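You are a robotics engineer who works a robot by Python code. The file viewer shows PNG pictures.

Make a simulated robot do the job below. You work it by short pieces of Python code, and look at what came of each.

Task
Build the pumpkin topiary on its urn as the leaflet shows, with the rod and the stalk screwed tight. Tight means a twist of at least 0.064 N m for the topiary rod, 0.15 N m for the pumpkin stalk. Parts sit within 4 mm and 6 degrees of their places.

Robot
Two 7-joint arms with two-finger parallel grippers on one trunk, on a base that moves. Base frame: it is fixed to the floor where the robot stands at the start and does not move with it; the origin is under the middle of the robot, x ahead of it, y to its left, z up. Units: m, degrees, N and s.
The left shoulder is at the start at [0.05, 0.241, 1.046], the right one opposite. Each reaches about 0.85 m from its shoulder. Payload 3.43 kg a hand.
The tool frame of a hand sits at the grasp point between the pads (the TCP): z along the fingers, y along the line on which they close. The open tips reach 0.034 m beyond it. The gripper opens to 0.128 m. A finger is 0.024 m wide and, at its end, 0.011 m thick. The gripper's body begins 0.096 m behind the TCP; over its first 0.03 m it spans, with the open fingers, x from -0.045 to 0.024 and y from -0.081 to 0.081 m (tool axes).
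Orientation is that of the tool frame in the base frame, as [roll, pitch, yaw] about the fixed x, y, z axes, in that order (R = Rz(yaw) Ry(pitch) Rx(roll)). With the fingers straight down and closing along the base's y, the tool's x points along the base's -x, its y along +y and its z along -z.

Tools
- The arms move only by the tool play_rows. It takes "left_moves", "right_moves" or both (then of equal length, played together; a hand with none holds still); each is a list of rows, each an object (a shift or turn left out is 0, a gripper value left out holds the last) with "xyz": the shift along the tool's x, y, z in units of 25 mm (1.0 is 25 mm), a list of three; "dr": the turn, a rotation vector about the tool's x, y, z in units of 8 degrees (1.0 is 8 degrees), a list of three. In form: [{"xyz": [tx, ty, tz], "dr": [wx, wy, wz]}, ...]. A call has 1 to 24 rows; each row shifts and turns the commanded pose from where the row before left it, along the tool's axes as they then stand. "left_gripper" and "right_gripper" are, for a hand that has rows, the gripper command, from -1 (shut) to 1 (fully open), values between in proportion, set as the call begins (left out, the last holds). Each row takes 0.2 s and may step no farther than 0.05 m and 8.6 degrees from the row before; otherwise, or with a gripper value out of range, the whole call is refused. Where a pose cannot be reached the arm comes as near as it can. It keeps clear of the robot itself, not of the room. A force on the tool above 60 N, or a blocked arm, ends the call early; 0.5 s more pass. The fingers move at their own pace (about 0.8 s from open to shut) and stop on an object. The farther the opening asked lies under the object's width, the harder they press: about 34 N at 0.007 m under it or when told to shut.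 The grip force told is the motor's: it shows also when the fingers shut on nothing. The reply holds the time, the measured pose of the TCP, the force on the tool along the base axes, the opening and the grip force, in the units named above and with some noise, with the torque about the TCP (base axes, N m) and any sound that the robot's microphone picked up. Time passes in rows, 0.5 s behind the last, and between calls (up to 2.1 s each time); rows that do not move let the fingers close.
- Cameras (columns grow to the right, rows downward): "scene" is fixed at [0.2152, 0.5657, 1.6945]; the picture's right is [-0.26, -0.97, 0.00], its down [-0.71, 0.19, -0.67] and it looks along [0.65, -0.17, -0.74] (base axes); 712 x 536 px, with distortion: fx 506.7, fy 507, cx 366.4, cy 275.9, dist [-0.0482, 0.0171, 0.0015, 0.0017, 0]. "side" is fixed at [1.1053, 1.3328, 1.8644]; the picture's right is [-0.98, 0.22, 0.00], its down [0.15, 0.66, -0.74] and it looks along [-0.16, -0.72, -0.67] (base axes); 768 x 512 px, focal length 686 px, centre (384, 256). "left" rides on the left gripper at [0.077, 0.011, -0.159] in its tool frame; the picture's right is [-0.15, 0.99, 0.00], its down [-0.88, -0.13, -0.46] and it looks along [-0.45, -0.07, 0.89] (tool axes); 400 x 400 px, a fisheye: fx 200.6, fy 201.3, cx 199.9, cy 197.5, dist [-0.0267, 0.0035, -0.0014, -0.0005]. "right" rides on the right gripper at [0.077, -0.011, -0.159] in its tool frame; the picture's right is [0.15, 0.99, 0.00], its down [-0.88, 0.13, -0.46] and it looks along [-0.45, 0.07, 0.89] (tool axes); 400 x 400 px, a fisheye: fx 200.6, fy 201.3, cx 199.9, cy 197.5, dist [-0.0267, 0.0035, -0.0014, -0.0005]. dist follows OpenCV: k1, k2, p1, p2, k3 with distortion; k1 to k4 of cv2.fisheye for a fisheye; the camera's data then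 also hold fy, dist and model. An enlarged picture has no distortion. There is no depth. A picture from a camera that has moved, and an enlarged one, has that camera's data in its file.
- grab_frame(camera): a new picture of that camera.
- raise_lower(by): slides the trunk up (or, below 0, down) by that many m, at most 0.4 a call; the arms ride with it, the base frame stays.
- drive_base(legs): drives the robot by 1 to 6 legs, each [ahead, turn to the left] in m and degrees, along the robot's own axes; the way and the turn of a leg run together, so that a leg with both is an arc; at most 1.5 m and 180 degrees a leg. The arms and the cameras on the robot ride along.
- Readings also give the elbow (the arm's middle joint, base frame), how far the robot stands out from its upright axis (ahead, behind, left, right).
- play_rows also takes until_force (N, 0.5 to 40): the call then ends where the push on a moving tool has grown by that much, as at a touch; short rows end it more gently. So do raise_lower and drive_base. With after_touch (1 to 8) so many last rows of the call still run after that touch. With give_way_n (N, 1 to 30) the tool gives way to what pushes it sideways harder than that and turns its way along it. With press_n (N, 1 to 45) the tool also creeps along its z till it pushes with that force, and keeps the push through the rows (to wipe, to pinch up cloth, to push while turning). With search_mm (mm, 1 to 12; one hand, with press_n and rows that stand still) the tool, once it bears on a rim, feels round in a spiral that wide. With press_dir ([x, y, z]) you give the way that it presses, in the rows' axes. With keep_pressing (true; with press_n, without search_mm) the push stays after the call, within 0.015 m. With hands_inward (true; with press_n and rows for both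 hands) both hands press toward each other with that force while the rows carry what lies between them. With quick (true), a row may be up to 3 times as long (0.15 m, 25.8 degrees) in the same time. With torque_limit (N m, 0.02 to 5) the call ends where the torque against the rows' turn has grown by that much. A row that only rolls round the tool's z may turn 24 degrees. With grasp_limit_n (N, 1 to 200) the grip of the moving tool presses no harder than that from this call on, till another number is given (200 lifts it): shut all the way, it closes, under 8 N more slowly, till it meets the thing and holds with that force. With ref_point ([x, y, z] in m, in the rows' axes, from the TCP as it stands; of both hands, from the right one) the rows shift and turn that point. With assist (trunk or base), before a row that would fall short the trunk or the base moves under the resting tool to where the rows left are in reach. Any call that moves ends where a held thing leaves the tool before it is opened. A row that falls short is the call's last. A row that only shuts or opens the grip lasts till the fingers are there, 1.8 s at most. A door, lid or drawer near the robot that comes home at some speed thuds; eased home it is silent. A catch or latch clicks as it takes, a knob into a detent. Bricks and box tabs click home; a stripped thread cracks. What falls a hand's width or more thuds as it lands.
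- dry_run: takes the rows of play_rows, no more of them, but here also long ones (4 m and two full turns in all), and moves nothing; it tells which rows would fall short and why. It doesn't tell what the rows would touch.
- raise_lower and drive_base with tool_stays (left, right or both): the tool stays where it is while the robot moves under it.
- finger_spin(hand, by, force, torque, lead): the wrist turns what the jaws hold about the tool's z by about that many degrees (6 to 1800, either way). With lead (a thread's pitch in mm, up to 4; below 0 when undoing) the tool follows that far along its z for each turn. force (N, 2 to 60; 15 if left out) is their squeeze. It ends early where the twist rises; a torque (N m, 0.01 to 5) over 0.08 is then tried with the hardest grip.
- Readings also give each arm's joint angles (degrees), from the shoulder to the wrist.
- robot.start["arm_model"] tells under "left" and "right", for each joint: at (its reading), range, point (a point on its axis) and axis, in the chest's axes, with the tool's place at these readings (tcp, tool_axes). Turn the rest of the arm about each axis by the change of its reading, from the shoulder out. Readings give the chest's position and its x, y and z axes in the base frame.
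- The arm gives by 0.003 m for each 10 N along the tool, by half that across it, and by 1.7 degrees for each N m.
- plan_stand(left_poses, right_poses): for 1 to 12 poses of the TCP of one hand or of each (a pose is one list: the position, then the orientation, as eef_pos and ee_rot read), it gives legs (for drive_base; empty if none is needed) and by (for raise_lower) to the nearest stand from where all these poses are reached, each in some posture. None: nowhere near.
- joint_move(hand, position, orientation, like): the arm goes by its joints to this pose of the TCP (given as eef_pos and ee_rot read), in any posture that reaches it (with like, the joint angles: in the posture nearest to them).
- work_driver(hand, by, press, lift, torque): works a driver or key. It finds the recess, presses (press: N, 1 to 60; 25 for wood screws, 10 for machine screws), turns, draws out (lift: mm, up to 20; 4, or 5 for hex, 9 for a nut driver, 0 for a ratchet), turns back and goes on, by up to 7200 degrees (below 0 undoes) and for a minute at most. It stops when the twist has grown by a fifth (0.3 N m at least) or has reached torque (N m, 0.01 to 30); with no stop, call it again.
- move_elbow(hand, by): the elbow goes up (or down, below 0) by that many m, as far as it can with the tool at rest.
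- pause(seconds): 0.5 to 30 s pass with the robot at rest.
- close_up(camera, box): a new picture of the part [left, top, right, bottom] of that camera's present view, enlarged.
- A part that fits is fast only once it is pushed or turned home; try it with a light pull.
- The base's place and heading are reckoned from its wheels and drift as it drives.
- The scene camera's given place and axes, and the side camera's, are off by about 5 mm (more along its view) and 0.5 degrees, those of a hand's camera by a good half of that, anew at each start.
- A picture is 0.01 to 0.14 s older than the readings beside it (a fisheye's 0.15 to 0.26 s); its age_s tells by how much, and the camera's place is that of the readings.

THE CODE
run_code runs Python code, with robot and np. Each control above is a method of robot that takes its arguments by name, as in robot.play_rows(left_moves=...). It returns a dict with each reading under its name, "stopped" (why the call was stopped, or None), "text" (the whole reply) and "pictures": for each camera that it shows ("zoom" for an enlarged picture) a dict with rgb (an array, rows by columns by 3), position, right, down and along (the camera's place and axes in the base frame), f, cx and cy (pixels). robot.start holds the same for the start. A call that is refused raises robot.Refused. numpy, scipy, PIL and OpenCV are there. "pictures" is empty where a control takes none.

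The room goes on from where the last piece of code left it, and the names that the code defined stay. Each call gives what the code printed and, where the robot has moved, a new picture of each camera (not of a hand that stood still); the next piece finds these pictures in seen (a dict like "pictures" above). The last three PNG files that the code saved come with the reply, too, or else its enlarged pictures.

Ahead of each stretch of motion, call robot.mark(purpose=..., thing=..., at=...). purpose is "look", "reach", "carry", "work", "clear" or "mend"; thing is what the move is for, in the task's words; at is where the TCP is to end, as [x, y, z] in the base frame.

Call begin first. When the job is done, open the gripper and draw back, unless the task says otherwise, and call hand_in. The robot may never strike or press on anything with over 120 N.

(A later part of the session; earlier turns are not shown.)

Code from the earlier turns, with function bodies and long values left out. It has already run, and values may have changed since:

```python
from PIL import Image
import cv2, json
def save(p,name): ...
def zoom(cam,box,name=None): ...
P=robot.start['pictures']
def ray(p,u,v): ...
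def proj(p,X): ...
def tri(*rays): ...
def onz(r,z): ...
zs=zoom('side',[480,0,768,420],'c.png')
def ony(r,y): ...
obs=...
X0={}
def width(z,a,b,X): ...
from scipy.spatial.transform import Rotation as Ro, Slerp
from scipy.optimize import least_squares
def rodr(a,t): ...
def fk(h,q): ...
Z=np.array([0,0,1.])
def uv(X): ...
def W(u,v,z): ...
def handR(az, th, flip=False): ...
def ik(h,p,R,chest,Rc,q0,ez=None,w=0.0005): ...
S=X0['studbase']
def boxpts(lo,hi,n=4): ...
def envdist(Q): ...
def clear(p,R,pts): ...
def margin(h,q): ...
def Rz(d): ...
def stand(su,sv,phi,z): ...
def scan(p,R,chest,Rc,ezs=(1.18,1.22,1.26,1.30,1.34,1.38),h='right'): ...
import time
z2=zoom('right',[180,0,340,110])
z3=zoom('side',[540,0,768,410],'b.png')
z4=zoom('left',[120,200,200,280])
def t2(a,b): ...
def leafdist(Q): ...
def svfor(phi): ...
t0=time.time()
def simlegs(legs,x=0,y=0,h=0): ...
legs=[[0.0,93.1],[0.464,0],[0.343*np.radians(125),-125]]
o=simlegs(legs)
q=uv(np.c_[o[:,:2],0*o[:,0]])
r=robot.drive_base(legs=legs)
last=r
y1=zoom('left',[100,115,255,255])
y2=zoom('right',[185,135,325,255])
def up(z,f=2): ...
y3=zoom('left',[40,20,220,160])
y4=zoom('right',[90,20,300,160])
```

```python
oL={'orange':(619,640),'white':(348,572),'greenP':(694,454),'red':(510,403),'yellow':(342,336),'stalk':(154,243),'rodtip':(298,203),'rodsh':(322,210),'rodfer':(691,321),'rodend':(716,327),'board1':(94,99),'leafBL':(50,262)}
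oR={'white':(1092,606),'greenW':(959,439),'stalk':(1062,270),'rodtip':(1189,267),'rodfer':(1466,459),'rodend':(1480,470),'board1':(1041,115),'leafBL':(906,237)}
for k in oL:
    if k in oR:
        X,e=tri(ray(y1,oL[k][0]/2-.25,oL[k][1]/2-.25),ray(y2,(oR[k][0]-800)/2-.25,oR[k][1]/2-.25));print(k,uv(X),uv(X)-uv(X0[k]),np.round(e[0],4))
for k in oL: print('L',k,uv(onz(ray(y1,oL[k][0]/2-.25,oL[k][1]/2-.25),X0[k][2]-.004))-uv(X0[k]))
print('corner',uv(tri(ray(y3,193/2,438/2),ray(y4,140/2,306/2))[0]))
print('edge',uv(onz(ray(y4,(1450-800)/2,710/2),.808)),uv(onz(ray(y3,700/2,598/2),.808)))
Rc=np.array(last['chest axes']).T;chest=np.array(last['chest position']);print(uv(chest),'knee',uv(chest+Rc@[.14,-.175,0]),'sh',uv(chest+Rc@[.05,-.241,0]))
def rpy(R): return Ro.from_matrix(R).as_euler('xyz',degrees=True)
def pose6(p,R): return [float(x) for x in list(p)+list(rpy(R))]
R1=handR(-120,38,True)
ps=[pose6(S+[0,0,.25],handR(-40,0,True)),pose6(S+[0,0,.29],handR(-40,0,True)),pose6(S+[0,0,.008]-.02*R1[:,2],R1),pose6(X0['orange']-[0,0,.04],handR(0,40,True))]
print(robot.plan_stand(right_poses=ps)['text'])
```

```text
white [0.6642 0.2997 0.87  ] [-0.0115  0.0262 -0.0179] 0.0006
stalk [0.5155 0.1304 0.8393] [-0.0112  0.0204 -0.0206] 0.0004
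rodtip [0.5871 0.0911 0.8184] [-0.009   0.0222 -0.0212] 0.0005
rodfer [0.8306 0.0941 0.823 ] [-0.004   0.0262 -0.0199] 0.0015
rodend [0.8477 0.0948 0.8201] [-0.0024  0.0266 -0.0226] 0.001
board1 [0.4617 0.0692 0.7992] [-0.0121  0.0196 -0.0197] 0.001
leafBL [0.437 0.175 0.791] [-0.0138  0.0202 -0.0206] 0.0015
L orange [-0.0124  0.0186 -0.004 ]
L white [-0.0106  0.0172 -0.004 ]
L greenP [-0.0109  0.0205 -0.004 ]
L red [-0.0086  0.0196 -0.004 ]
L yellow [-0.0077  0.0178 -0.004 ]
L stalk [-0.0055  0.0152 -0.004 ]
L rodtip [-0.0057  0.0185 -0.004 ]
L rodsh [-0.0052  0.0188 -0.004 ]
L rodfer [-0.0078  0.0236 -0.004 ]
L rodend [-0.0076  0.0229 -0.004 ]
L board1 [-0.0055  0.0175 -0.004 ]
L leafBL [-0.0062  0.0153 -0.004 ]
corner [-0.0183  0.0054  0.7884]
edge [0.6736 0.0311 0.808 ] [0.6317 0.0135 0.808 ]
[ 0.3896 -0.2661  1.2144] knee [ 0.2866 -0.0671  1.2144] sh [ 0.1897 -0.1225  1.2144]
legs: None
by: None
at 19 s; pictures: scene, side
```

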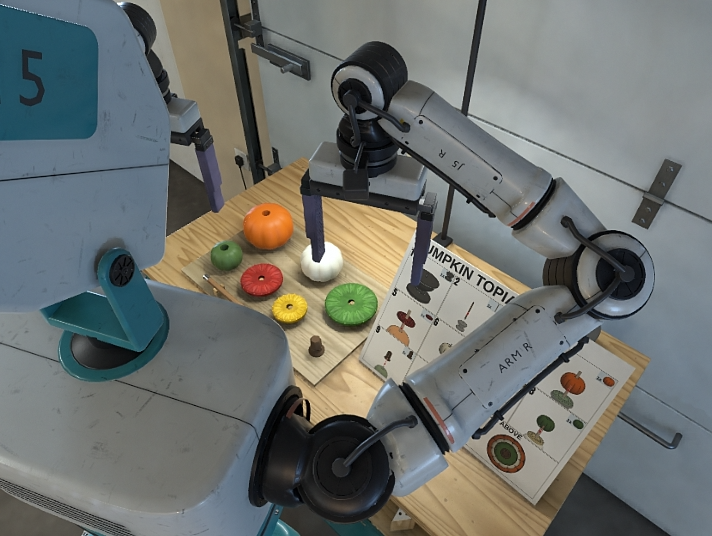

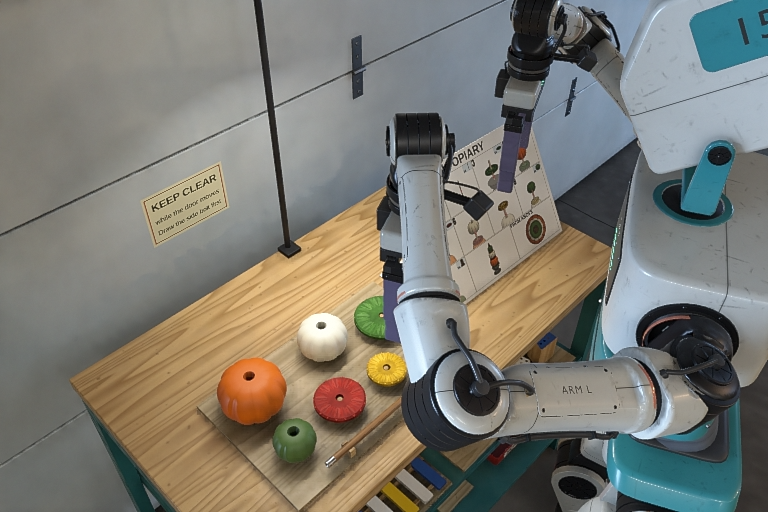

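```python
def pose(r,h): return np.array(r[h+'_eef_pos']),Ro.from_euler('xyz',r[h+'_ee_rot'],degrees=True).as_matrix()
def fingerlines(op):
    Ls=[]
    for s in (-1,1):
        y0,y1_=s*op/2,s*(op/2+.011)
        Ls.append(np.array([[-.012,y0,-.03],[-.012,y0,.034],[.012,y0,.034],[.012,y0,-.03]]))
        Ls.append(np.array([[-.012,y0,.034],[-.012,y1_,.034],[.012,y1_,.034],[.012,y0,.034]]))
    return Ls
def zoomat(cam,X,half,pic=None):
    p=pic or (P[cam] if cam in('scene','side') else robot.grab_frame(camera=cam)['pictures'][cam])
    u,v=proj(p,X)[0];H,Wd=p['rgb'].shape[:2];hw=half*Wd/H
    return zoom(cam,[int(round(x)) for x in (max(0,u-hw),max(0,v-half),min(Wd,u+hw),min(H,v+half))])
def draw(z,lines,f=1,col=(0,255,0),im=None):
    if im is None: im=up(z,f).copy()
    for l in lines:
        q=(proj(z,l)+.5)*f-.5
        cv2.polylines(im,[np.round(q*16).astype(np.int32)],False,col,1,cv2.LINE_AA,4)
    return im
pR,RR=pose(last,'right');pL,RL=pose(last,'left')
FL=[l@RR.T+pR for l in fingerlines(.1282)]+[l@RL.T+pL for l in fingerlines(.128)]
c1=zoom('scene',[290,225,350,270]);c2=zoom('scene',[388,255,448,300]);c3=zoom('scene',[185,175,245,220]);c4=zoom('side',[475,155,535,195])
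ims=[draw(c,FL)[:512,:712] for c in (c1,c2,c3,c4)]
Image.fromarray(np.vstack([np.hstack(ims[:2]),np.hstack(ims[2:])])).save('a.png')
h1=zoom('left',[100,165,165,230]);h2=zoom('left',[240,145,305,210]);h3=zoom('right',[90,145,155,210]);h4=zoom('right',[235,165,300,230])
ims=[draw(c,FL,2) for c in (h1,h2,h3,h4)]
Image.fromarray(np.vstack([np.hstack(ims[:2]),np.hstack(ims[2:])])).save('b.png')
for c in (c1,c4,h1): print({k:v for k,v in c.items() if k!='rgb'},c['rgb'].shape)
```

```text
{'position': array([0.2152, 0.5656, 1.6945]), 'right': array([-0.2567, -0.9665,  0.    ]), 'down': array([-0.715 ,  0.1899, -0.6728]), 'along': array([ 0.6503, -0.1727, -0.7398]), 'f': 5994.2, 'cx': 906.4, 'cy': 606.5, 'age_s': 0.118} (539, 712, 3)
{'position': array([1.1052, 1.3327, 1.8644]), 'right': array([-0.9754,  0.2203,  0.    ]), 'down': array([ 0.1482,  0.6563, -0.7398]), 'along': array([-0.163 , -0.7217, -0.6728]), 'f': 8776.3, 'cx': -1164.8, 'cy': 1292.8, 'age_s': 0.125} (512, 768, 3)
{'position': array([0.8678, 0.7258, 1.3542]), 'right': array([0.6594, 0.7518, 0.0001]), 'down': array([ 0.6686, -0.5864,  0.4572]), 'along': array([ 0.3437, -0.3014, -0.8893]), 'f': 1058.4, 'cx': 586.2, 'cy': 199.8, 'age_s': 0.246} (400, 400, 3)
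at 19 s; pictures: a.png, b.png
```

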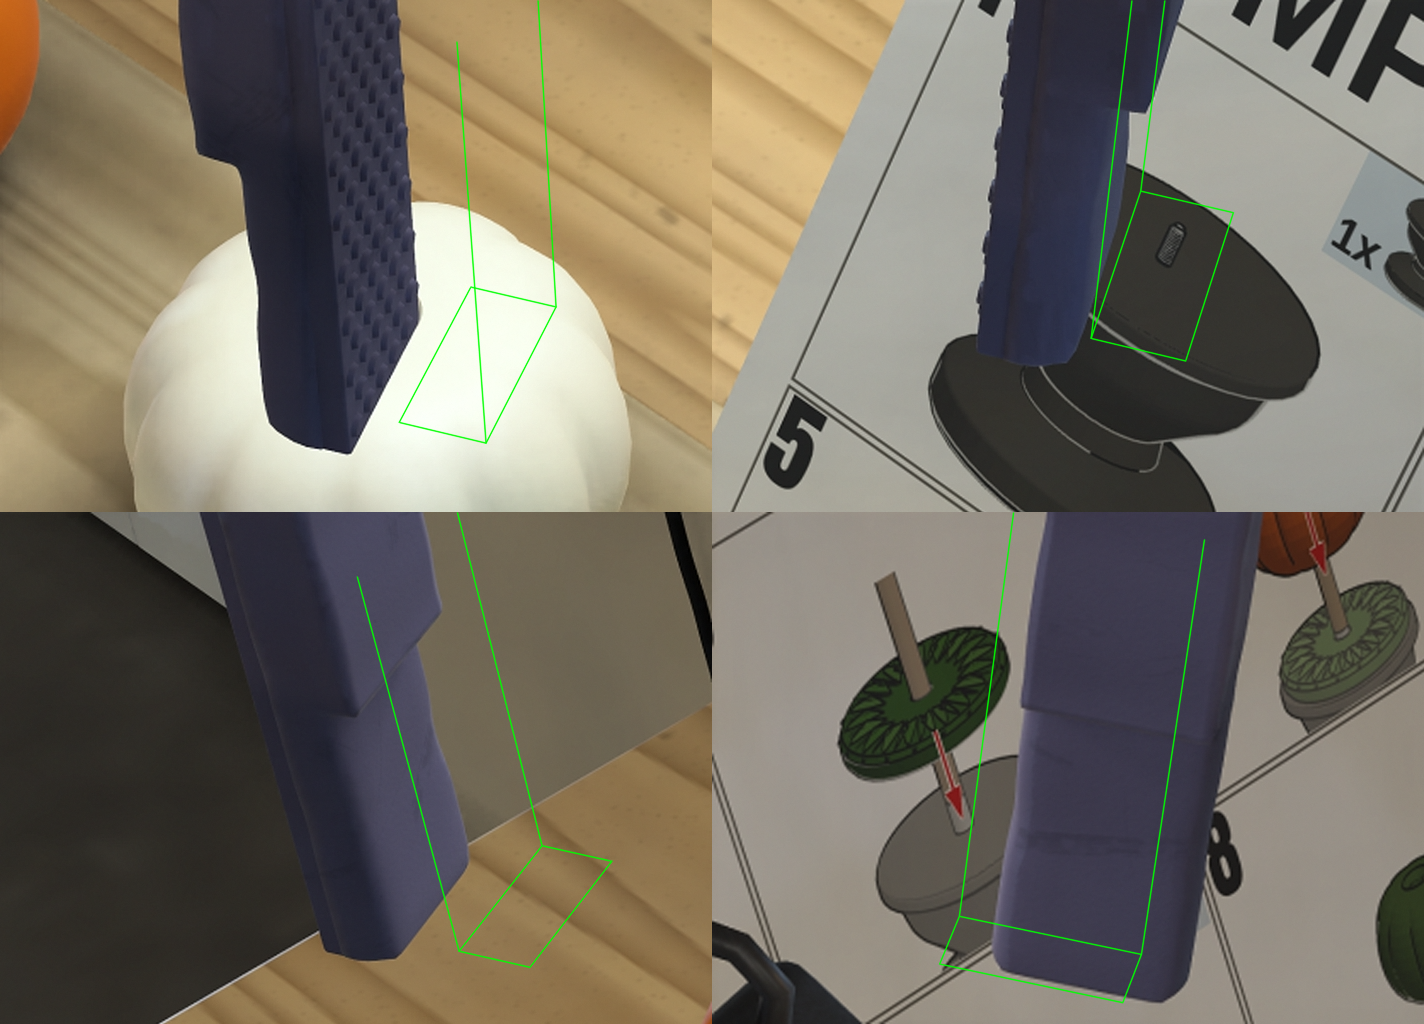

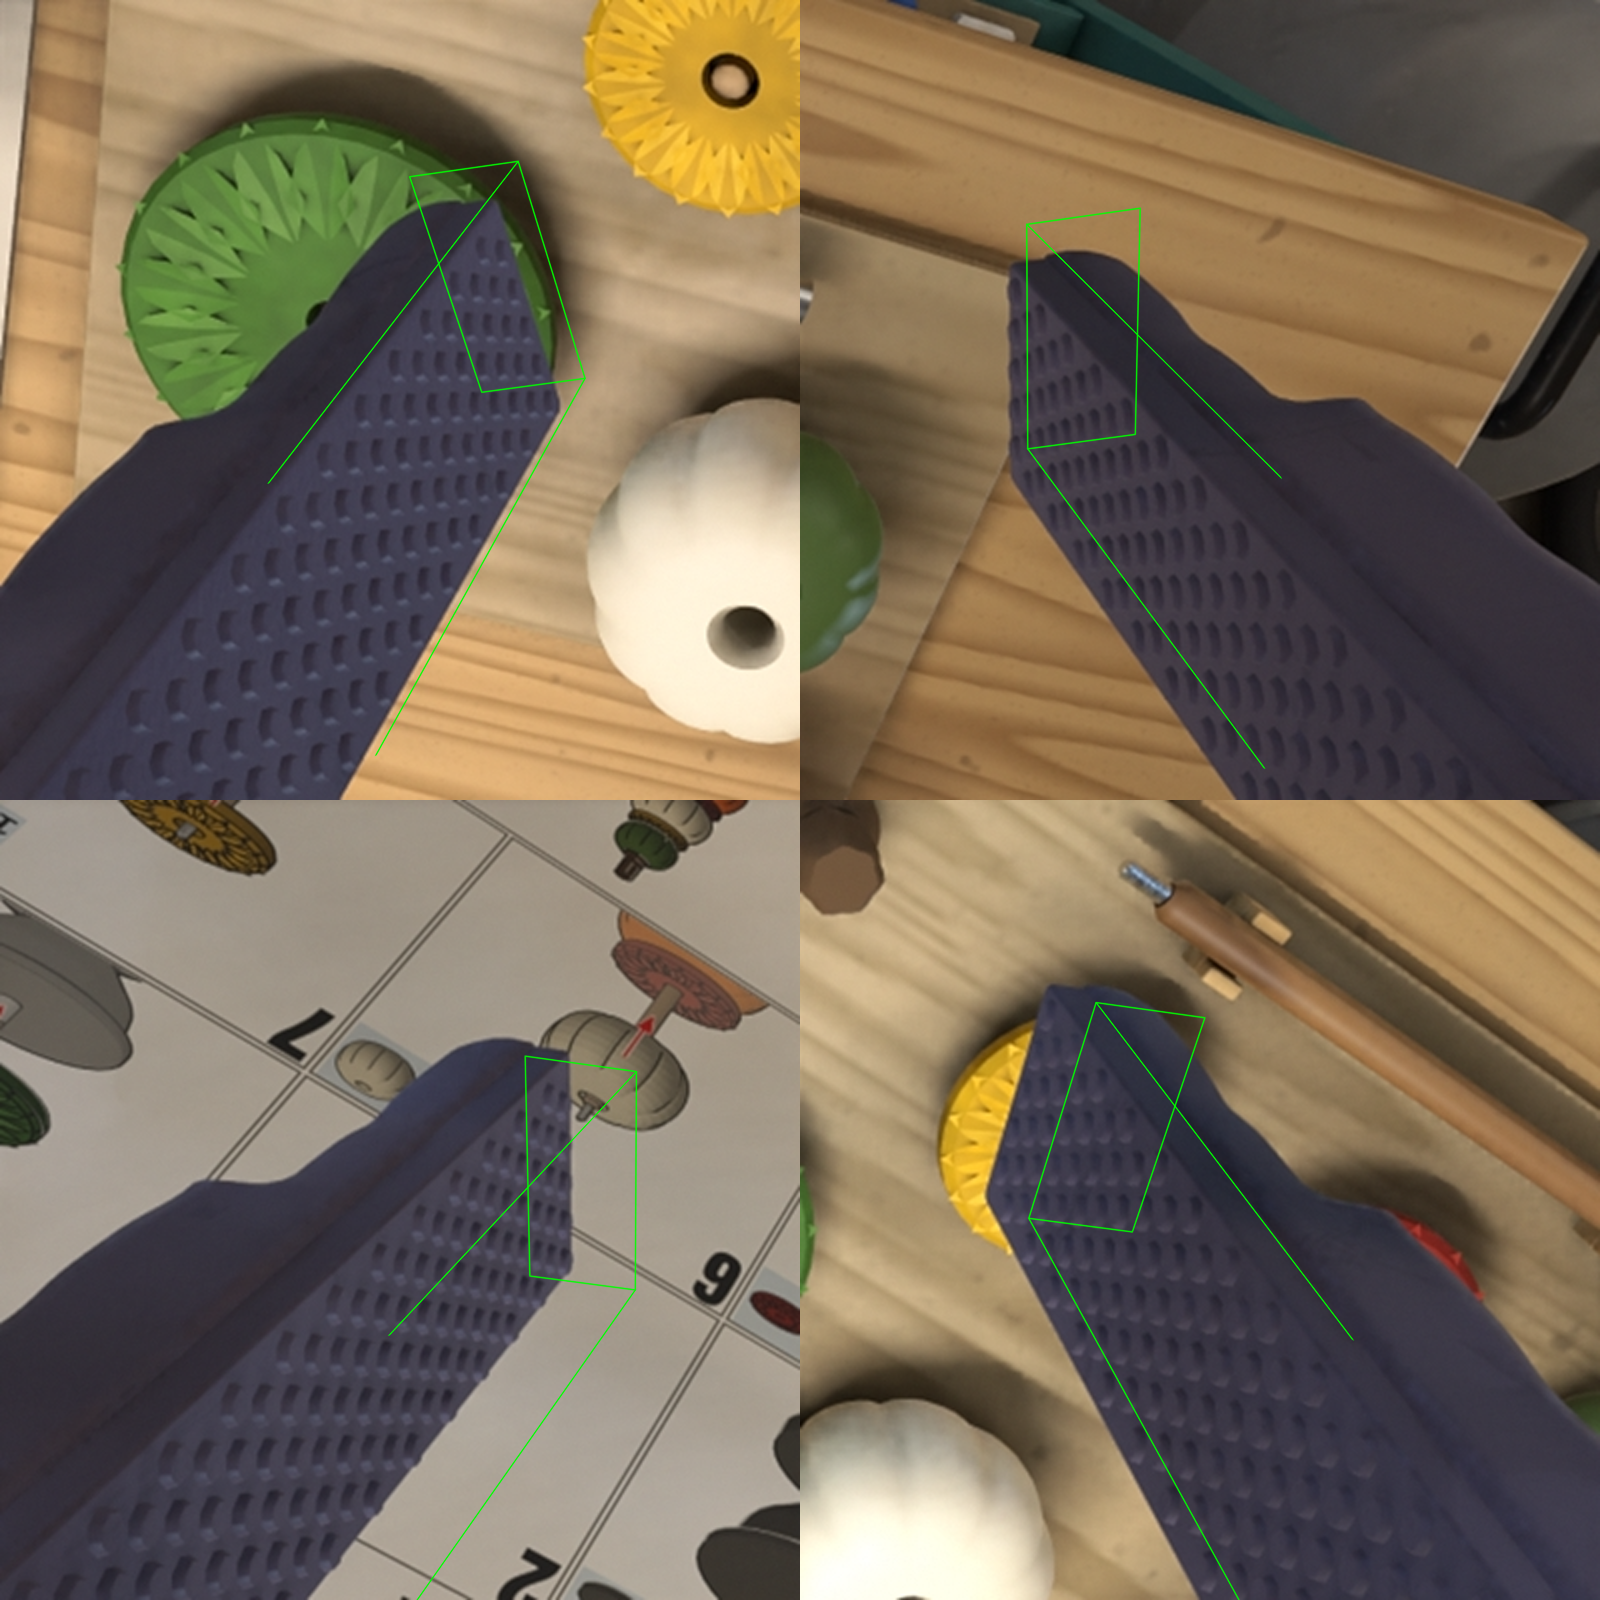

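```python
OBS=[]  # (cam, pic, u, v, epoch, target, sigma_m)
def meta(z): return {k:v for k,v in z.items() if k!='rgb'}
def add(cam,z,u,v,ep,t,s=.0004): OBS.append((cam,meta(z),u,v,ep,t,s))
for k,o in obs.items():
    add('scene',*o[0],0,k,.0008 if k in('rodend','rodsh','board1','leafBL') else .0004);add('side',*o[1],0,k,.0008 if k in('rodend','rodsh','board1','leafBL') else .0004)
for k,(u,v) in oL.items(): add('left',y1,u/2-.25,v/2-.25,1,k,.0008)
for k,(u,v) in oR.items(): add('right',y2,(u-800)/2-.25,v/2-.25,1,k,.0009)
add('left',z4,413/2,419/2,0,'stud',.0008);add('left',z4,350/2,111/2,0,'leafTR',.001);add('side',z3,467,138,0,'leafTR',.002)
add('left',y3,193/2,438/2,1,'corner',.002);add('right',y4,70,153,1,'corner',.002);add('right',z2,(1141-800)/2,649/2,0,'corner',.002);add('side',zs,591,311,0,'corner',.003)
add('left',h1,730/2,81/2,1,'yellow',.0006);add('left',h1,745/2,637/2,1,'white',.0006)
def tip(h,sx,sy,r=None,op=.128):
    p,R=pose(r or last,h);return p+R@np.array([sx*.0117,sy*(op/2+.0004),.0337])
for cam,z,u,v,sx,sy in (('left',h1,496,201,-1,-1),('left',h1,561,408,1,-1),('left',h2,210,264,-1,1),('left',h2,212,478,1,1),('right',h3,570,251,-1,-1),('right',h3,573,470,1,-1),('right',h4,249,184,-1,1),('right',h4,187,396,1,1)):
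    add(cam,z,u/2-.25,v/2-.25,1,tip(cam,sx,sy),.0005)
add('scene',c1,351,454,1,tip('right',1,1),.0006);add('scene',c1,420,320,1,tip('right',-1,1),.0006);add('scene',c2,266,353,1,tip('right',1,-1),.0006);add('scene',c3,325,439,1,tip('left',1,1),.0006)
add('side',c4,372,474.5,1,pR+RR@[0,.0745,.0335],.001)
CAMS=['scene','side','left','right'];CAL={c:np.zeros(6) for c in CAMS};DR={0:np.zeros(3)};C0=np.array([.49,.75,0])
def corr(cam,p,c=None):
    c=CAL[cam] if c is None else c
    M=np.stack([p['right'],p['down'],p['along']],1);q=dict(p);M2=M@Ro.from_rotvec(c[3:]).as_matrix()
    q['position']=np.array(p['position'])+M@c[:3];q['right'],q['down'],q['along']=M2.T;return q
def t2r(X,d): return (np.array(X)-C0)@rodr(Z,d[2]).T+C0+[d[0],d[1],0]
def r2t(X,d): return (np.array(X)-C0-[d[0],d[1],0])@rodr(Z,d[2])+C0
XT={k:v.copy() for k,v in X0.items()};XT['leafTR']=W(.02,.3,1.067);XT['corner']=W(0,0,.805)
def bundle(verbose=True):
    names=sorted({o[5] for o in OBS if isinstance(o[5],str)});eps=sorted({o[4] for o in OBS}-{0})
    def unpack(x):
        cal={c:x[6*i:6*i+6] for i,c in enumerate(CAMS)};dr={0:np.zeros(3)};n=24
        for e in eps: dr[e]=x[n:n+3];n+=3
        return cal,dr,{k:x[n+3*i:n+3*i+3] for i,k in enumerate(names)}
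    def f(x):
        cal,dr,Xs=unpack(x);r=[]
        for cam,p,u,v,ep,t,s in OBS:
            q=corr(cam,p,cal[cam]);hand=cam in('left','right')
            if isinstance(t,str): X=t2r(Xs[t],dr[ep]) if hand else Xs[t]
            else: X=t if hand else r2t(t,dr[ep])
            o,d=ray(q,u,v);r.append(np.cross(X-o,d)/s)
        for c in CAMS:
            k=1 if c in('scene','side') else .6
            r.append(cal[c]/(k*np.array([.005,.005,.008,.008,.008,.008])))
        for e in eps: r.append(dr[e]/[.05,.05,.05])
        return np.concatenate(r)
    x0=np.concatenate([CAL[c] for c in CAMS]+[DR.get(e,np.zeros(3)) for e in eps]+[XT[k] for k in names])
    s=least_squares(f,x0,x_scale=1e-3,loss='soft_l1',f_scale=2)
    cal,dr,Xs=unpack(s.x);CAL.update(cal);DR.update(dr);XT.update(Xs)
    res=np.linalg.norm(f(s.x)[:3*len(OBS)].reshape(-1,3),axis=1)
    if verbose:
        for c in CAMS: print(c,(cal[c][:3]*1000).round(1),np.degrees(cal[c][3:]).round(2))
        print('drift',DR,'rms',np.sqrt((res**2).mean()))
        print([(o[0],o[5] if isinstance(o[5],str) else 'tip',round(float(e),1)) for o,e in zip(OBS,res) if e>2])
bundle()
for k in XT: print(k,uv(XT[k]),uv(t2r(XT[k],DR[1])))
```

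```text
scene [ 4.2  4.6 -1.1] [ 0.13  0.03 -0.07]
side [  0.2   0.5 -10.6] [-0.32 -0.03  0.1 ]
left [ 4.1 -2.2 -4.5] [-0.03  0.47 -0.21]
right [4.9 1.2 3.5] [-0.19  0.69 -0.12]
drift {0: array([0., 0., 0.]), 1: array([ 0.0071, -0.0095, -0.0094])} rms 26.116347734644307
[('left', 'tip', 40.9), ('left', 'tip', 47.3), ('left', 'tip', 44.1), ('left', 'tip', 45.2), ('right', 'tip', 43.9), ('right', 'tip', 44.1), ('right', 'tip', 45.7), ('right', 'tip', 41.4), ('scene', 'tip', 183.0)]
orange [0.8555 0.2691 0.8941] [0.8511 0.2854 0.8941]
white [0.6773 0.2782 0.8763] [0.6728 0.2928 0.8763]
greenP [0.8637 0.143  0.8638] [0.8605 0.1593 0.8638]
red [0.7481 0.1535 0.8347] [0.7448 0.1687 0.8347]
yellow [0.6382 0.1406 0.8339] [0.635  0.1548 0.8339]
greenW [0.5476 0.2405 0.833 ] [0.5436 0.2539 0.833 ]
stalk [0.5268 0.1124 0.8475] [0.5239 0.1256 0.8475]
rodtip [0.5972 0.0713 0.8267] [0.5947 0.0851 0.8267]
rodsh [0.611  0.0711 0.8269] [0.6085 0.085  0.8269]
rodfer [0.8389 0.0707 0.8301] [0.8364 0.0868 0.8301]
rodend [0.855  0.0712 0.8295] [0.8525 0.0874 0.8295]
stud [0.1605 0.4717 0.8981] [0.1542 0.4814 0.8981]
studbase [0.1602 0.4717 0.8837] [0.1539 0.4814 0.8837]
board1 [0.4732 0.052  0.8055] [0.4709 0.0646 0.8055]
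leafBL [0.4503 0.1577 0.7983] [0.447  0.1701 0.7983]
leafTR [0.0208 0.2959 1.0623] [0.0162 0.3042 1.0623]
corner [-0.0023 -0.0036  0.7926] [-0.004   0.0046  0.7926]
at 19 s; pictures: none, as the robot has not moved
```

```python
OBS[:]=[o for o in OBS if isinstance(o[5],str)]
for cam,z,u,v,sx,sy in (('left',h1,496,201,1,-1),('left',h1,561,408,-1,-1),('left',h2,210,264,1,1),('left',h2,212,478,-1,1),('right',h3,570,251,1,-1),('right',h3,573,470,-1,-1),('right',h4,249,184,1,1),('right',h4,187,396,-1,1)):
    add(cam,z,u/2-.25,v/2-.25,1,tip(cam,sx,sy),.0005)
add('scene',c1,351,454,1,tip('right',1,1),.0006);add('scene',c1,420,320,1,tip('right',-1,1),.0006);add('scene',c2,266,353,1,tip('right',1,-1),.0006);add('scene',c3,325,439,1,tip('left',1,-1),.0006)
add('side',c4,372,474.5,1,pR+RR@[0,.0745,.0335],.001)
bundle()
for k in XT: print(k,uv(XT[k]),uv(t2r(XT[k],DR[1])))
for z,h in ((h1,'left'),(h2,'left'),(y1,'left'),(y3,'left'),(h3,'right'),(h4,'right'),(y2,'right'),(y4,'right')):
    p,R=pose(last,h);print(h,R.T@(z['position']-p),R.T@z['along'],R.T@z['right'])
```

```text
scene [3.1 0.9 2. ] [-0.21  0.46 -0.23]
side [-1.1  1.9 -0.1] [-0.09  0.15 -0.06]
left [ 1.5 -3.4 -1.2] [-0.04  0.12 -0.18]
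right [4.3 2.3 2.4] [ 0.11  0.29 -0.08]
drift {0: array([0., 0., 0.]), 1: array([ 0.0088, -0.0053, -0.0117])} rms 0.7194354032047379
[('scene', 'tip', 2.1)]
orange [0.8466 0.2723 0.8909] [0.8448 0.287  0.8909]
white [0.6691 0.281  0.8748] [0.6671 0.2935 0.8748]
greenP [0.8547 0.1466 0.8608] [0.8543 0.1614 0.8608]
red [0.7394 0.1568 0.8328] [0.7389 0.1702 0.8328]
yellow [0.6301 0.1437 0.8331] [0.6297 0.1558 0.8331]
greenW [0.5399 0.2432 0.8326] [0.5384 0.2542 0.8326]
stalk [0.5194 0.1153 0.8476] [0.5194 0.1262 0.8476]
rodtip [0.5894 0.0745 0.8263] [0.5899 0.0862 0.8263]
rodsh [0.603  0.0743 0.8264] [0.6035 0.0861 0.8264]
rodfer [0.8299 0.0744 0.8277] [0.8304 0.0889 0.8277]
rodend [0.846  0.0748 0.8273] [0.8464 0.0895 0.8273]
stud [0.1545 0.4733 0.8999] [0.1504 0.4798 0.8999]
studbase [0.1542 0.4733 0.8856] [0.15   0.4798 0.8856]
board1 [0.4658 0.0551 0.806 ] [0.4665 0.0653 0.806 ]
leafBL [0.4428 0.1605 0.7988] [0.4423 0.1704 0.7988]
leafTR [0.0167 0.2969 1.064 ] [0.0146 0.3018 1.064 ]
corner [-0.0084  0.0002  0.7951] [-0.007   0.0048  0.7951]
left [ 0.0756  0.0106 -0.1607] [-0.4522 -0.0687  0.8892] [-0.147   0.9891  0.0016]
left [ 0.0756  0.0106 -0.1607] [-0.4522 -0.0687  0.8892] [-0.147   0.9891  0.0016]
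left [ 0.0756  0.0106 -0.1607] [-0.4522 -0.0687  0.8892] [-0.147   0.9891  0.0016]
left [ 0.0756  0.0106 -0.1607] [-0.4522 -0.0687  0.8892] [-0.147   0.9891  0.0016]
right [ 0.0784 -0.0119 -0.1582] [-0.4506  0.0678  0.8901] [ 0.1454  0.9894 -0.0016]
right [ 0.0784 -0.0119 -0.1582] [-0.4506  0.0678  0.8901] [ 0.1454  0.9894 -0.0016]
right [ 0.0784 -0.0119 -0.1582] [-0.4506  0.0678  0.8901] [ 0.1454  0.9894 -0.0016]
right [ 0.0784 -0.0119 -0.1582] [-0.4506  0.0678  0.8901] [ 0.1454  0.9894 -0.0016]
at 19 s; pictures: none, as the robot has not moved
```

```python
def mount(h):
    s=1 if h=='left' else -1
    al=np.array([-.4513,-s*.0667,.8899]);al/=np.linalg.norm(al);rt=np.array([-s*.1462,.9893,0]);rt-=al*(rt@al);rt/=np.linalg.norm(rt)
    return np.array([.0768,s*.0113,-.1593]),np.stack([rt,np.cross(al,rt),al],1)
def hpose(h,pic=None):
    pic=pic or robot.grab_frame(camera=h)['pictures'][h]
    t,M=mount(h);R=Ro.from_matrix(np.stack([pic['right'],pic['down'],pic['along']],1)@M.T).as_matrix()
    return np.array(pic['position'])-R@t,R
for i in range(3):
    r=robot.grab_frame(camera='right');print(r['pictures']['right']['position'],hpose('right',r['pictures']['right'])[0],r.get('right_eef_pos'))
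def tip(h,sx,sy,op=.128):
    p,R=hpose(h);return p+R@np.array([sx*.0117,sy*(op/2+.0004),.0337])
OBS[:]=[o for o in OBS if isinstance(o[5],str)]
for cam,z,u,v,sx,sy in (('left',h1,496,201,1,-1),('left',h1,561,408,-1,-1),('left',h2,210,264,1,1),('left',h2,212,478,-1,1),('right',h3,570,251,1,-1),('right',h3,573,470,-1,-1),('right',h4,249,184,1,1),('right',h4,187,396,-1,1)):
    add(cam,z,u/2-.25,v/2-.25,1,tip(cam,sx,sy),.0005)
add('scene',c1,351,454,1,tip('right',1,1),.0006);add('scene',c1,420,320,1,tip('right',-1,1),.0006);add('scene',c2,266,353,1,tip('right',1,-1),.0006);add('scene',c3,325,439,1,tip('left',1,-1),.0006)
pR,RR=hpose('right');add('side',c4,372,474.5,1,pR+RR@[0,.0745,.0335],.001)
bundle()
def row(p0,R0,p1,R1):
    return {'xyz':(R0.T@(p1-p0)/.025).tolist(),'dr':(np.degrees(Ro.from_matrix(R0.T@R1).as_rotvec())/8).tolist()}
def rows_of(ps): return [row(*a,*b) for a,b in zip(ps[:-1],ps[1:])]
XR={k:t2r(v,DR[1]) for k,v in XT.items()};S=XR['studbase'];cb=np.array([.4899,.7465,0])
for turn in (18,24):
    T=Rz(-turn);g=lambda p,R:(T@(p-cb)+cb,T@R)
    R1=handR(-120,38,True);Ro_=handR(0,40,True)
    seq=[(S+[0,0,.24],handR(-20,0,True)),(S+[0,0,.30],handR(-20,0,True)),(W(.6,.2,1.15),handR(-30,38,True)),(XR['orange']-[0,0,.04]-.015*Ro_[:,2],Ro_),(W(.6,.2,1.15),handR(-30,38,True)),(S+[0,0,.31]-.02*R1[:,2],R1),(S+[0,0,.008]-.02*R1[:,2],R1)]
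    r=robot.dry_run(right_moves=rows_of([(pR,RR)]+[g(*s) for s in seq]));print(turn,r['text'],[k for k in r])
```

```text
[0.606  0.4593 1.3748] [0.6768 0.4277 1.2155] None
[0.606  0.4593 1.3748] [0.6768 0.4277 1.2155] None
[0.606  0.4593 1.3748] [0.6768 0.4277 1.2155] None
scene [4.8 2.6 2.4] [-0.03  0.45 -0.16]
side [-1.1  0.9  0.6] [-0.08  0.07  0.11]
left [ 0.4 -1.1 -1.5] [0.03 0.13 0.14]
right [ 4.5 -0.5  2.3] [-0.11  0.18  0.19]
drift {0: array([0., 0., 0.]), 1: array([ 0.0082, -0.002 , -0.0171])} rms 0.6884175904113066
[]
18 right hand would fall short: row 1, 2, 3 (row 1: joint 6, 7 at its end (1 is at the shoulder); short by 0.13 m and 1.0 degrees; another posture of the arm reaches the last pose; with assist the robot looks for a place from which the rows are in reach) ['stopped', 'text', 'right hand would fall short', 'pictures']
24 right hand would fall short: row 1, 2, 3, 6, 7 (row 1: joint 1, 6 at its end (1 is at the shoulder); short by 0.266 m and 6.0 degrees; another posture of the arm reaches the last pose; with assist the robot looks for a place from which the rows are in reach) ['stopped', 'text', 'right hand would fall short', 'pictures']
at 19 s; pictures: scene, side
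```

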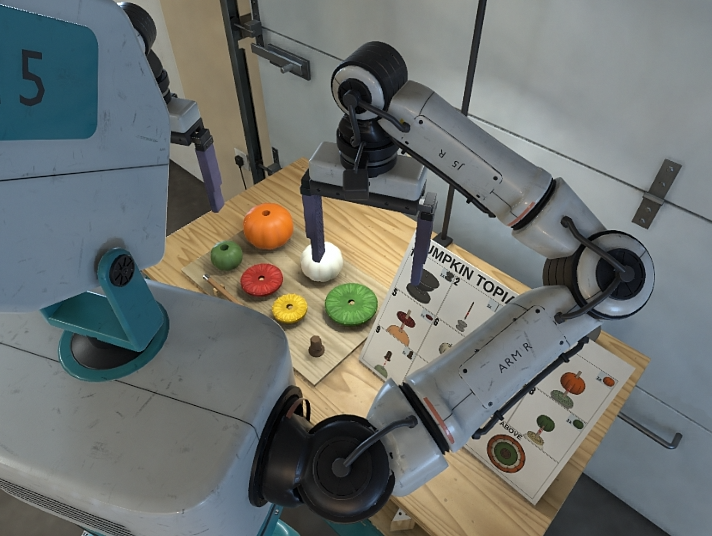

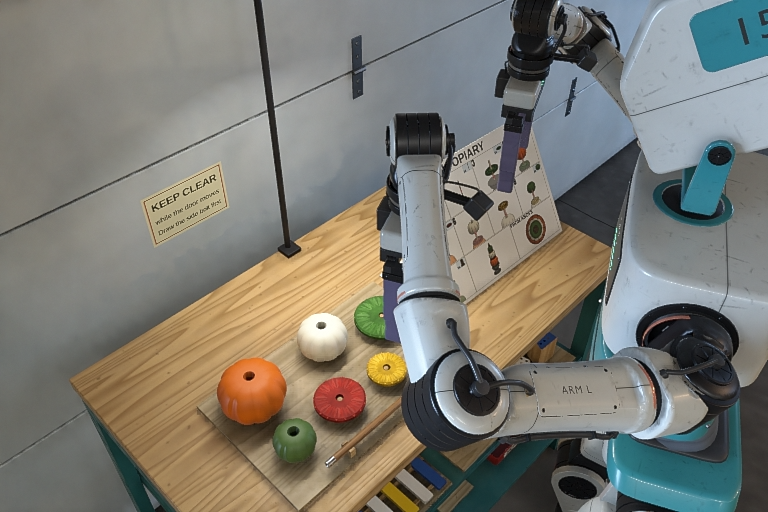

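```python
Rc=np.array(last['chest axes']).T;chest=np.array(last['chest position'])
for turn in (12,15,18,21):
    T=Rz(-turn);g=lambda p,R:(T@(p-cb)+cb,T@R)
    R1=handR(-120,38,True);Ro_=handR(0,40,True)
    seq=[(W(.55,.3,1.15),handR(-80,0,True)),(S+[0,0,.24],handR(-120,0,True)),(S+[0,0,.30],handR(-120,0,True)),(W(.6,.2,1.15),handR(-30,38,True)),(XR['orange']-[0,0,.04]-.015*Ro_[:,2],Ro_),(W(.6,.25,1.15),handR(-40,38,True)),(S+[0,0,.31]-.02*R1[:,2],R1),(S+[0,0,.008]-.02*R1[:,2],R1)]
    r=robot.dry_run(right_moves=rows_of([(pR,RR)]+[g(*s) for s in seq]));print(turn,r['text'])
    for i in (1,2,4,6,7):
        o=scan(*g(*seq[i]),chest,Rc,ezs=(1.2,1.4));print('   ',i,[(a,b[2]) for a,b,c in o])
```

```text
12 every row is in reach
    1 [([96, 60, -59, 40, -117, 115, -106], 1.24), ([132, 55, -147, 40, -60, 95, -106], 1.33)]
    2 [([114, 53, -81, 25, -111, 115, -112], 1.3), ([130, 48, -147, 25, -57, 103, -113], 1.34)]
    4 [([89, -13, -147, 39, -70, 21, -140], 1.19), ([89, -13, -147, 39, -70, 21, -139], 1.19)]
    6 [([121, 60, -103, 68, -121, 115, -88], 1.3), ([144, 50, -147, 68, -95, 99, -83], 1.37)]
    7 [([87, 63, -109, 75, -121, 85, -62], 1.2), ([109, 54, -147, 75, -103, 71, -56], 1.26)]
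15 every row is in reach
    1 [([97, 66, -63, 44, -113, 115, -104], 1.24), ([138, 61, -147, 44, -66, 96, -104], 1.32)]
    2 [([119, 60, -91, 32, -104, 115, -109], 1.3), ([137, 54, -147, 31, -63, 104, -111], 1.34)]
    4 [([90, -5, -139, 46, -89, 23, -127], 1.2), ([92, -8, -147, 47, -80, 20, -128], 1.21)]
    6 [([127, 64, -110, 71, -120, 115, -87], 1.3), ([148, 56, -147, 71, -100, 102, -83], 1.36)]
    7 [([87, 69, -108, 78, -122, 85, -62], 1.2), ([111, 61, -147, 78, -106, 73, -56], 1.26)]
18 every row is in reach
    1 [([100, 72, -67, 48, -110, 115, -103], 1.24), ([144, 67, -147, 48, -73, 99, -103], 1.31)]
    2 [([125, 65, -100, 36, -101, 115, -108], 1.3), ([143, 60, -147, 36, -70, 105, -109], 1.34)]
    4 [([90, 2, -133, 53, -103, 26, -120], 1.2), ([94, -3, -147, 53, -90, 19, -118], 1.22)]
    6 [([136, 68, -120, 74, -119, 115, -87], 1.3), ([152, 62, -147, 74, -105, 106, -83], 1.34)]
    7 [([86, 74, -107, 80, -123, 86, -61], 1.2), ([113, 67, -147, 80, -110, 75, -56], 1.25)]
21 every row is in reach
    1 [([104, 78, -73, 50, -108, 115, -103], 1.24), ([151, 73, -147, 50, -81, 102, -102], 1.3)]
    2 [([135, 70, -110, 40, -98, 115, -107], 1.3), ([150, 65, -147, 39, -76, 107, -107], 1.33)]
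    4 [([90, 8, -129, 58, -111, 29, -115], 1.2), ([96, 1, -147, 58, -100, 20, -108], 1.23)]
    6 [([148, 72, -132, 77, -118, 115, -87], 1.3), ([157, 68, -147, 76, -111, 110, -84], 1.33)]
    7 [([84, 80, -105, 83, -124, 86, -61], 1.2), ([116, 74, -147, 83, -114, 78, -57], 1.24)]
at 19 s; pictures: scene, side
```

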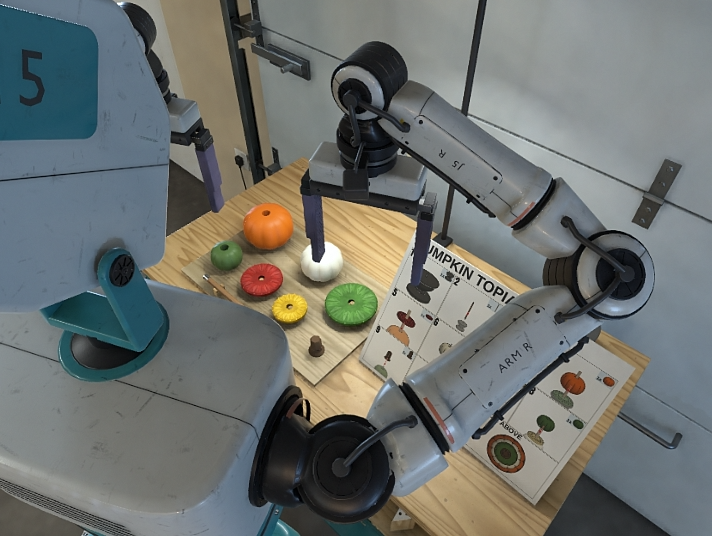

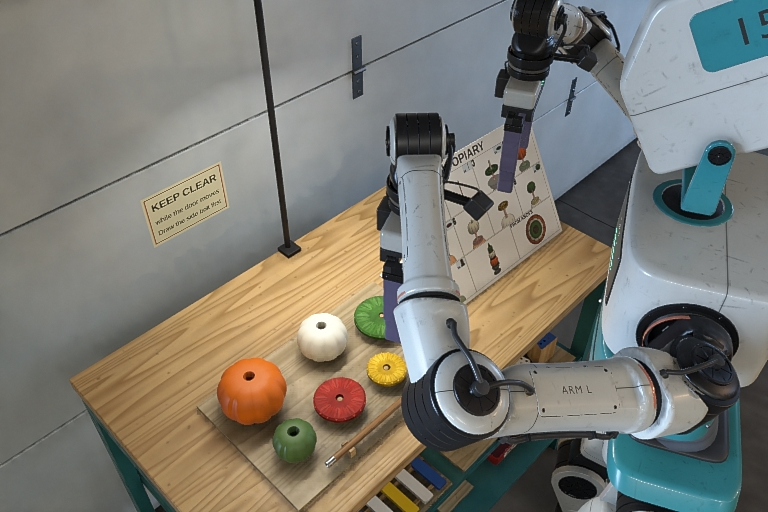

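```python
robot.mark(purpose='reach',thing='topiary rod',at=(Rz(16)@(pL-cb)+cb).tolist())
r=robot.drive_base(legs=[[0,16]]);print(r['text']);last=r
y1=zoom('left',[75,115,230,255]);y2=zoom('right',[145,140,290,260])
Image.fromarray(np.hstack([up(y1),up(y2)])).save('a.png')
```

```text
clock: 20.0
left_eef_pos: [0.9299, 0.7959, 1.1946]
left_ee_rot: [-180.0, 0.0, 163.1]
left_ft_force: [0.2, -0.5, 0.0]
left_ft_torque: [0.03, 0.01, -0.04]
left_opening: 0.128
left_grip_force: 0.1
left_joint angles: [111.1, 38.9, -76.7, 100.6, -67.5, 112.0, -111.9]
left_elbow: [0.8886, 1.0686, 1.3102]
right_eef_pos: [0.7591, 0.4907, 1.2163]
right_ee_rot: [179.9, 0.1, 163.0]
right_ft_force: [-0.7, -0.2, 0.6]
right_ft_torque: [0.01, -0.02, 0.02]
right_opening: 0.1282
right_grip_force: 0.1
right_joint angles: [112.5, 41.5, -68.3, 111.9, -57.8, 115.3, -98.8]
right_elbow: [0.6262, 0.2572, 1.3142]
trunk travel left (down, up): [-0.386, 0.015]
robot x, y, heading: [0.4966, 0.7523, -16.8]
stands out: [0.45, 0.28, 0.486, 0.501]
chest position: [0.4934, 0.7501, 1.2159]
chest axes: [[0.9564, -0.2921, 0.0], [0.2921, 0.9564, 0.0006], [-0.0002, -0.0005, 1.0]]
stops so far: 1
at 20 s; pictures: scene, right, left, side, a.png
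```

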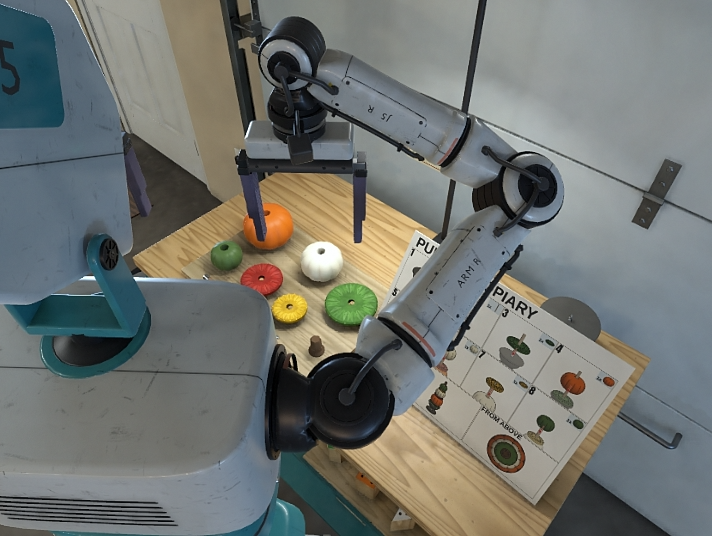

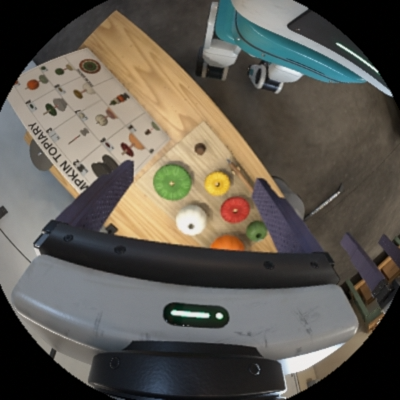

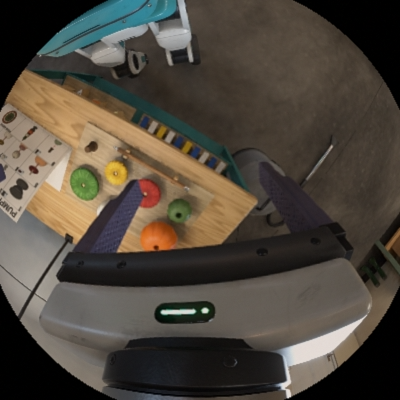

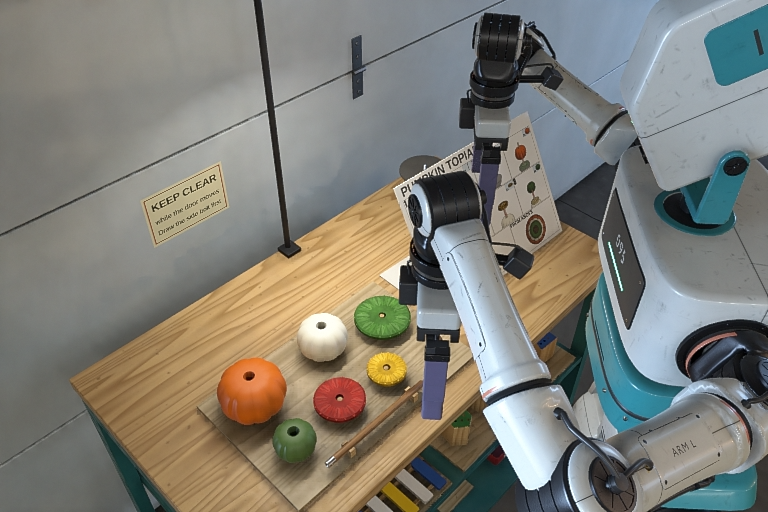

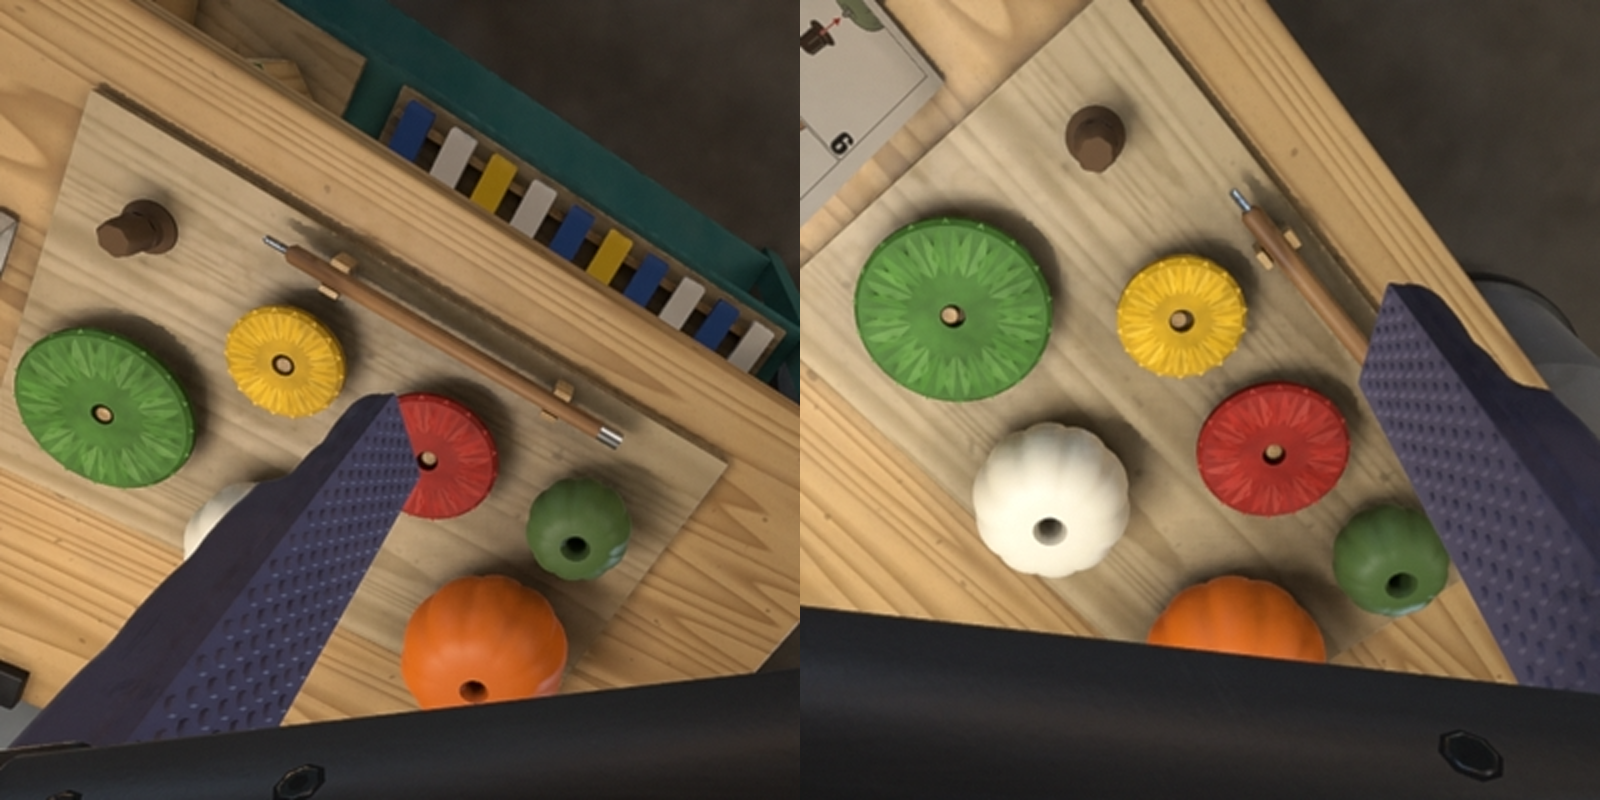

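```python
oL={'orange':(473,691),'greenP':(576,547),'red':(427,460),'yellow':(283,365),'greenW':(102.5,414),'stalk':(114,240),'rodtip':(265,240),'rodfer':(600,430),'rodend':(620,442),'board1':(93,91)}
oR={'white':(1050,532),'greenW':(953,316),'yellow':(1181.5,321),'red':(1274,454),'greenP':(1402,585),'stalk':(1095,155),'rodtip':(1235,191),'leafBL':(944,81)}
for k,(u,v) in oL.items(): add('left',y1,u/2-.25,v/2-.25,2,k,.0008)
for k,(u,v) in oR.items(): add('right',y2,(u-800)/2-.25,v/2-.25,2,k,.0008)
DR[2]=DR[1].copy();bundle()
def upd():
    global XR;XR={k:t2r(v,DR[2]) for k,v in XT.items()}
upd()
for k in XR: print(k,XR[k],uv(XR[k]))
def cc(cam,z):
    q=corr(cam,z)
    if cam in('scene','side'):
        Rd=rodr(Z,DR[2][2]);q['position']=t2r(q['position'],DR[2])
        for k in('right','down','along'): q[k]=Rd@q[k]
    return q
pR,RR=hpose('right');pL,RL=hpose('left')
FL=[l@RR.T+pR for l in fingerlines(.1282)]+[l@RL.T+pL for l in fingerlines(.128)]
c1=zoom('scene',[235,205,295,250]);c2=zoom('scene',[328,207,388,252]);c3=zoom('side',[403,390,463,430]);c4=zoom('right',[15,130,65,180])
ims=[draw(cc('scene',c1),FL)[:512,:712],draw(cc('scene',c2),FL)[:512,:712],draw(cc('side',c3),FL)[:512,:712],draw(cc('right',c4),[np.array([XR['stud'],XR['studbase']])],2)[:512,:712]]
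Image.fromarray(np.vstack([np.hstack(ims[:2]),np.hstack(ims[2:])])).save('a.png')
grid=[np.array([[x,0,-.3],[x,0,.0]])@RR.T+pR for x in (-.075,-.045,0,.045,.1)]+[np.array([[-.1,0,z],[.12,0,z]])@RR.T+pR for z in (-.1,-.15,-.2,-.236,-.28)]
c5=zoom('side',[380,0,680,200]);Image.fromarray(draw(cc('side',c5),grid,2)).save('b.png')
```

```text
scene [4.2 2.2 3.3] [-0.03  0.53 -0.22]
side [-0.6  1.7  2.7] [-0.01  0.04  0.1 ]
left [ 1.1 -1.4 -1.9] [-0.05 -0.02  0.03]
right [ 4.7 -0.2  2.5] [-0.    0.11  0.25]
drift {0: array([0., 0., 0.]), 1: array([ 0.008 , -0.0014, -0.0177]), 2: array([ 0.0067, -0.0036, -0.0165])} rms 0.8753732179428028
[('left', 'board1', 2.1), ('right', 'leafBL', 2.2), ('scene', 'tip', 2.4)]
orange [1.1746 0.5311 0.8921] [0.8407 0.29   0.8921]
white [1.0293 0.4294 0.8758] [0.6634 0.2959 0.8758]
greenP [1.1149 0.6419 0.8617] [0.8511 0.1646 0.8617]
red [1.0228 0.5718 0.8335] [0.7357 0.173  0.8335]
yellow [0.9234 0.5247 0.8335] [0.6267 0.1582 0.8335]
greenW [0.8998 0.3928 0.8331] [0.5349 0.2558 0.8331]
stalk [0.8146 0.49   0.8477] [0.5167 0.1278 0.8477]
rodtip [0.8522 0.5619 0.8267] [0.5873 0.0882 0.8267]
rodsh [0.8636 0.569  0.8267] [0.6008 0.0884 0.8267]
rodfer [1.0555 0.6897 0.8283] [0.8275 0.0922 0.8283]
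rodend [1.0692 0.6979 0.8279] [0.8434 0.0927 0.8279]
stud [ 0.6957 -0.007   0.9002] [0.1456 0.4793 0.9002]
studbase [ 0.6954 -0.0073  0.8859] [0.1452 0.4793 0.8859]
board1 [0.7373 0.5125 0.8059] [0.4641 0.0668 0.8059]
leafBL [0.7738 0.4111 0.7994] [0.4393 0.1717 0.7994]
leafTR [0.4853 0.0699 1.0641] [0.0113 0.3    1.0641]
corner [0.3072 0.3072 0.7965] [-0.0082  0.0039  0.7965]
at 20 s; pictures: a.png, b.png
```

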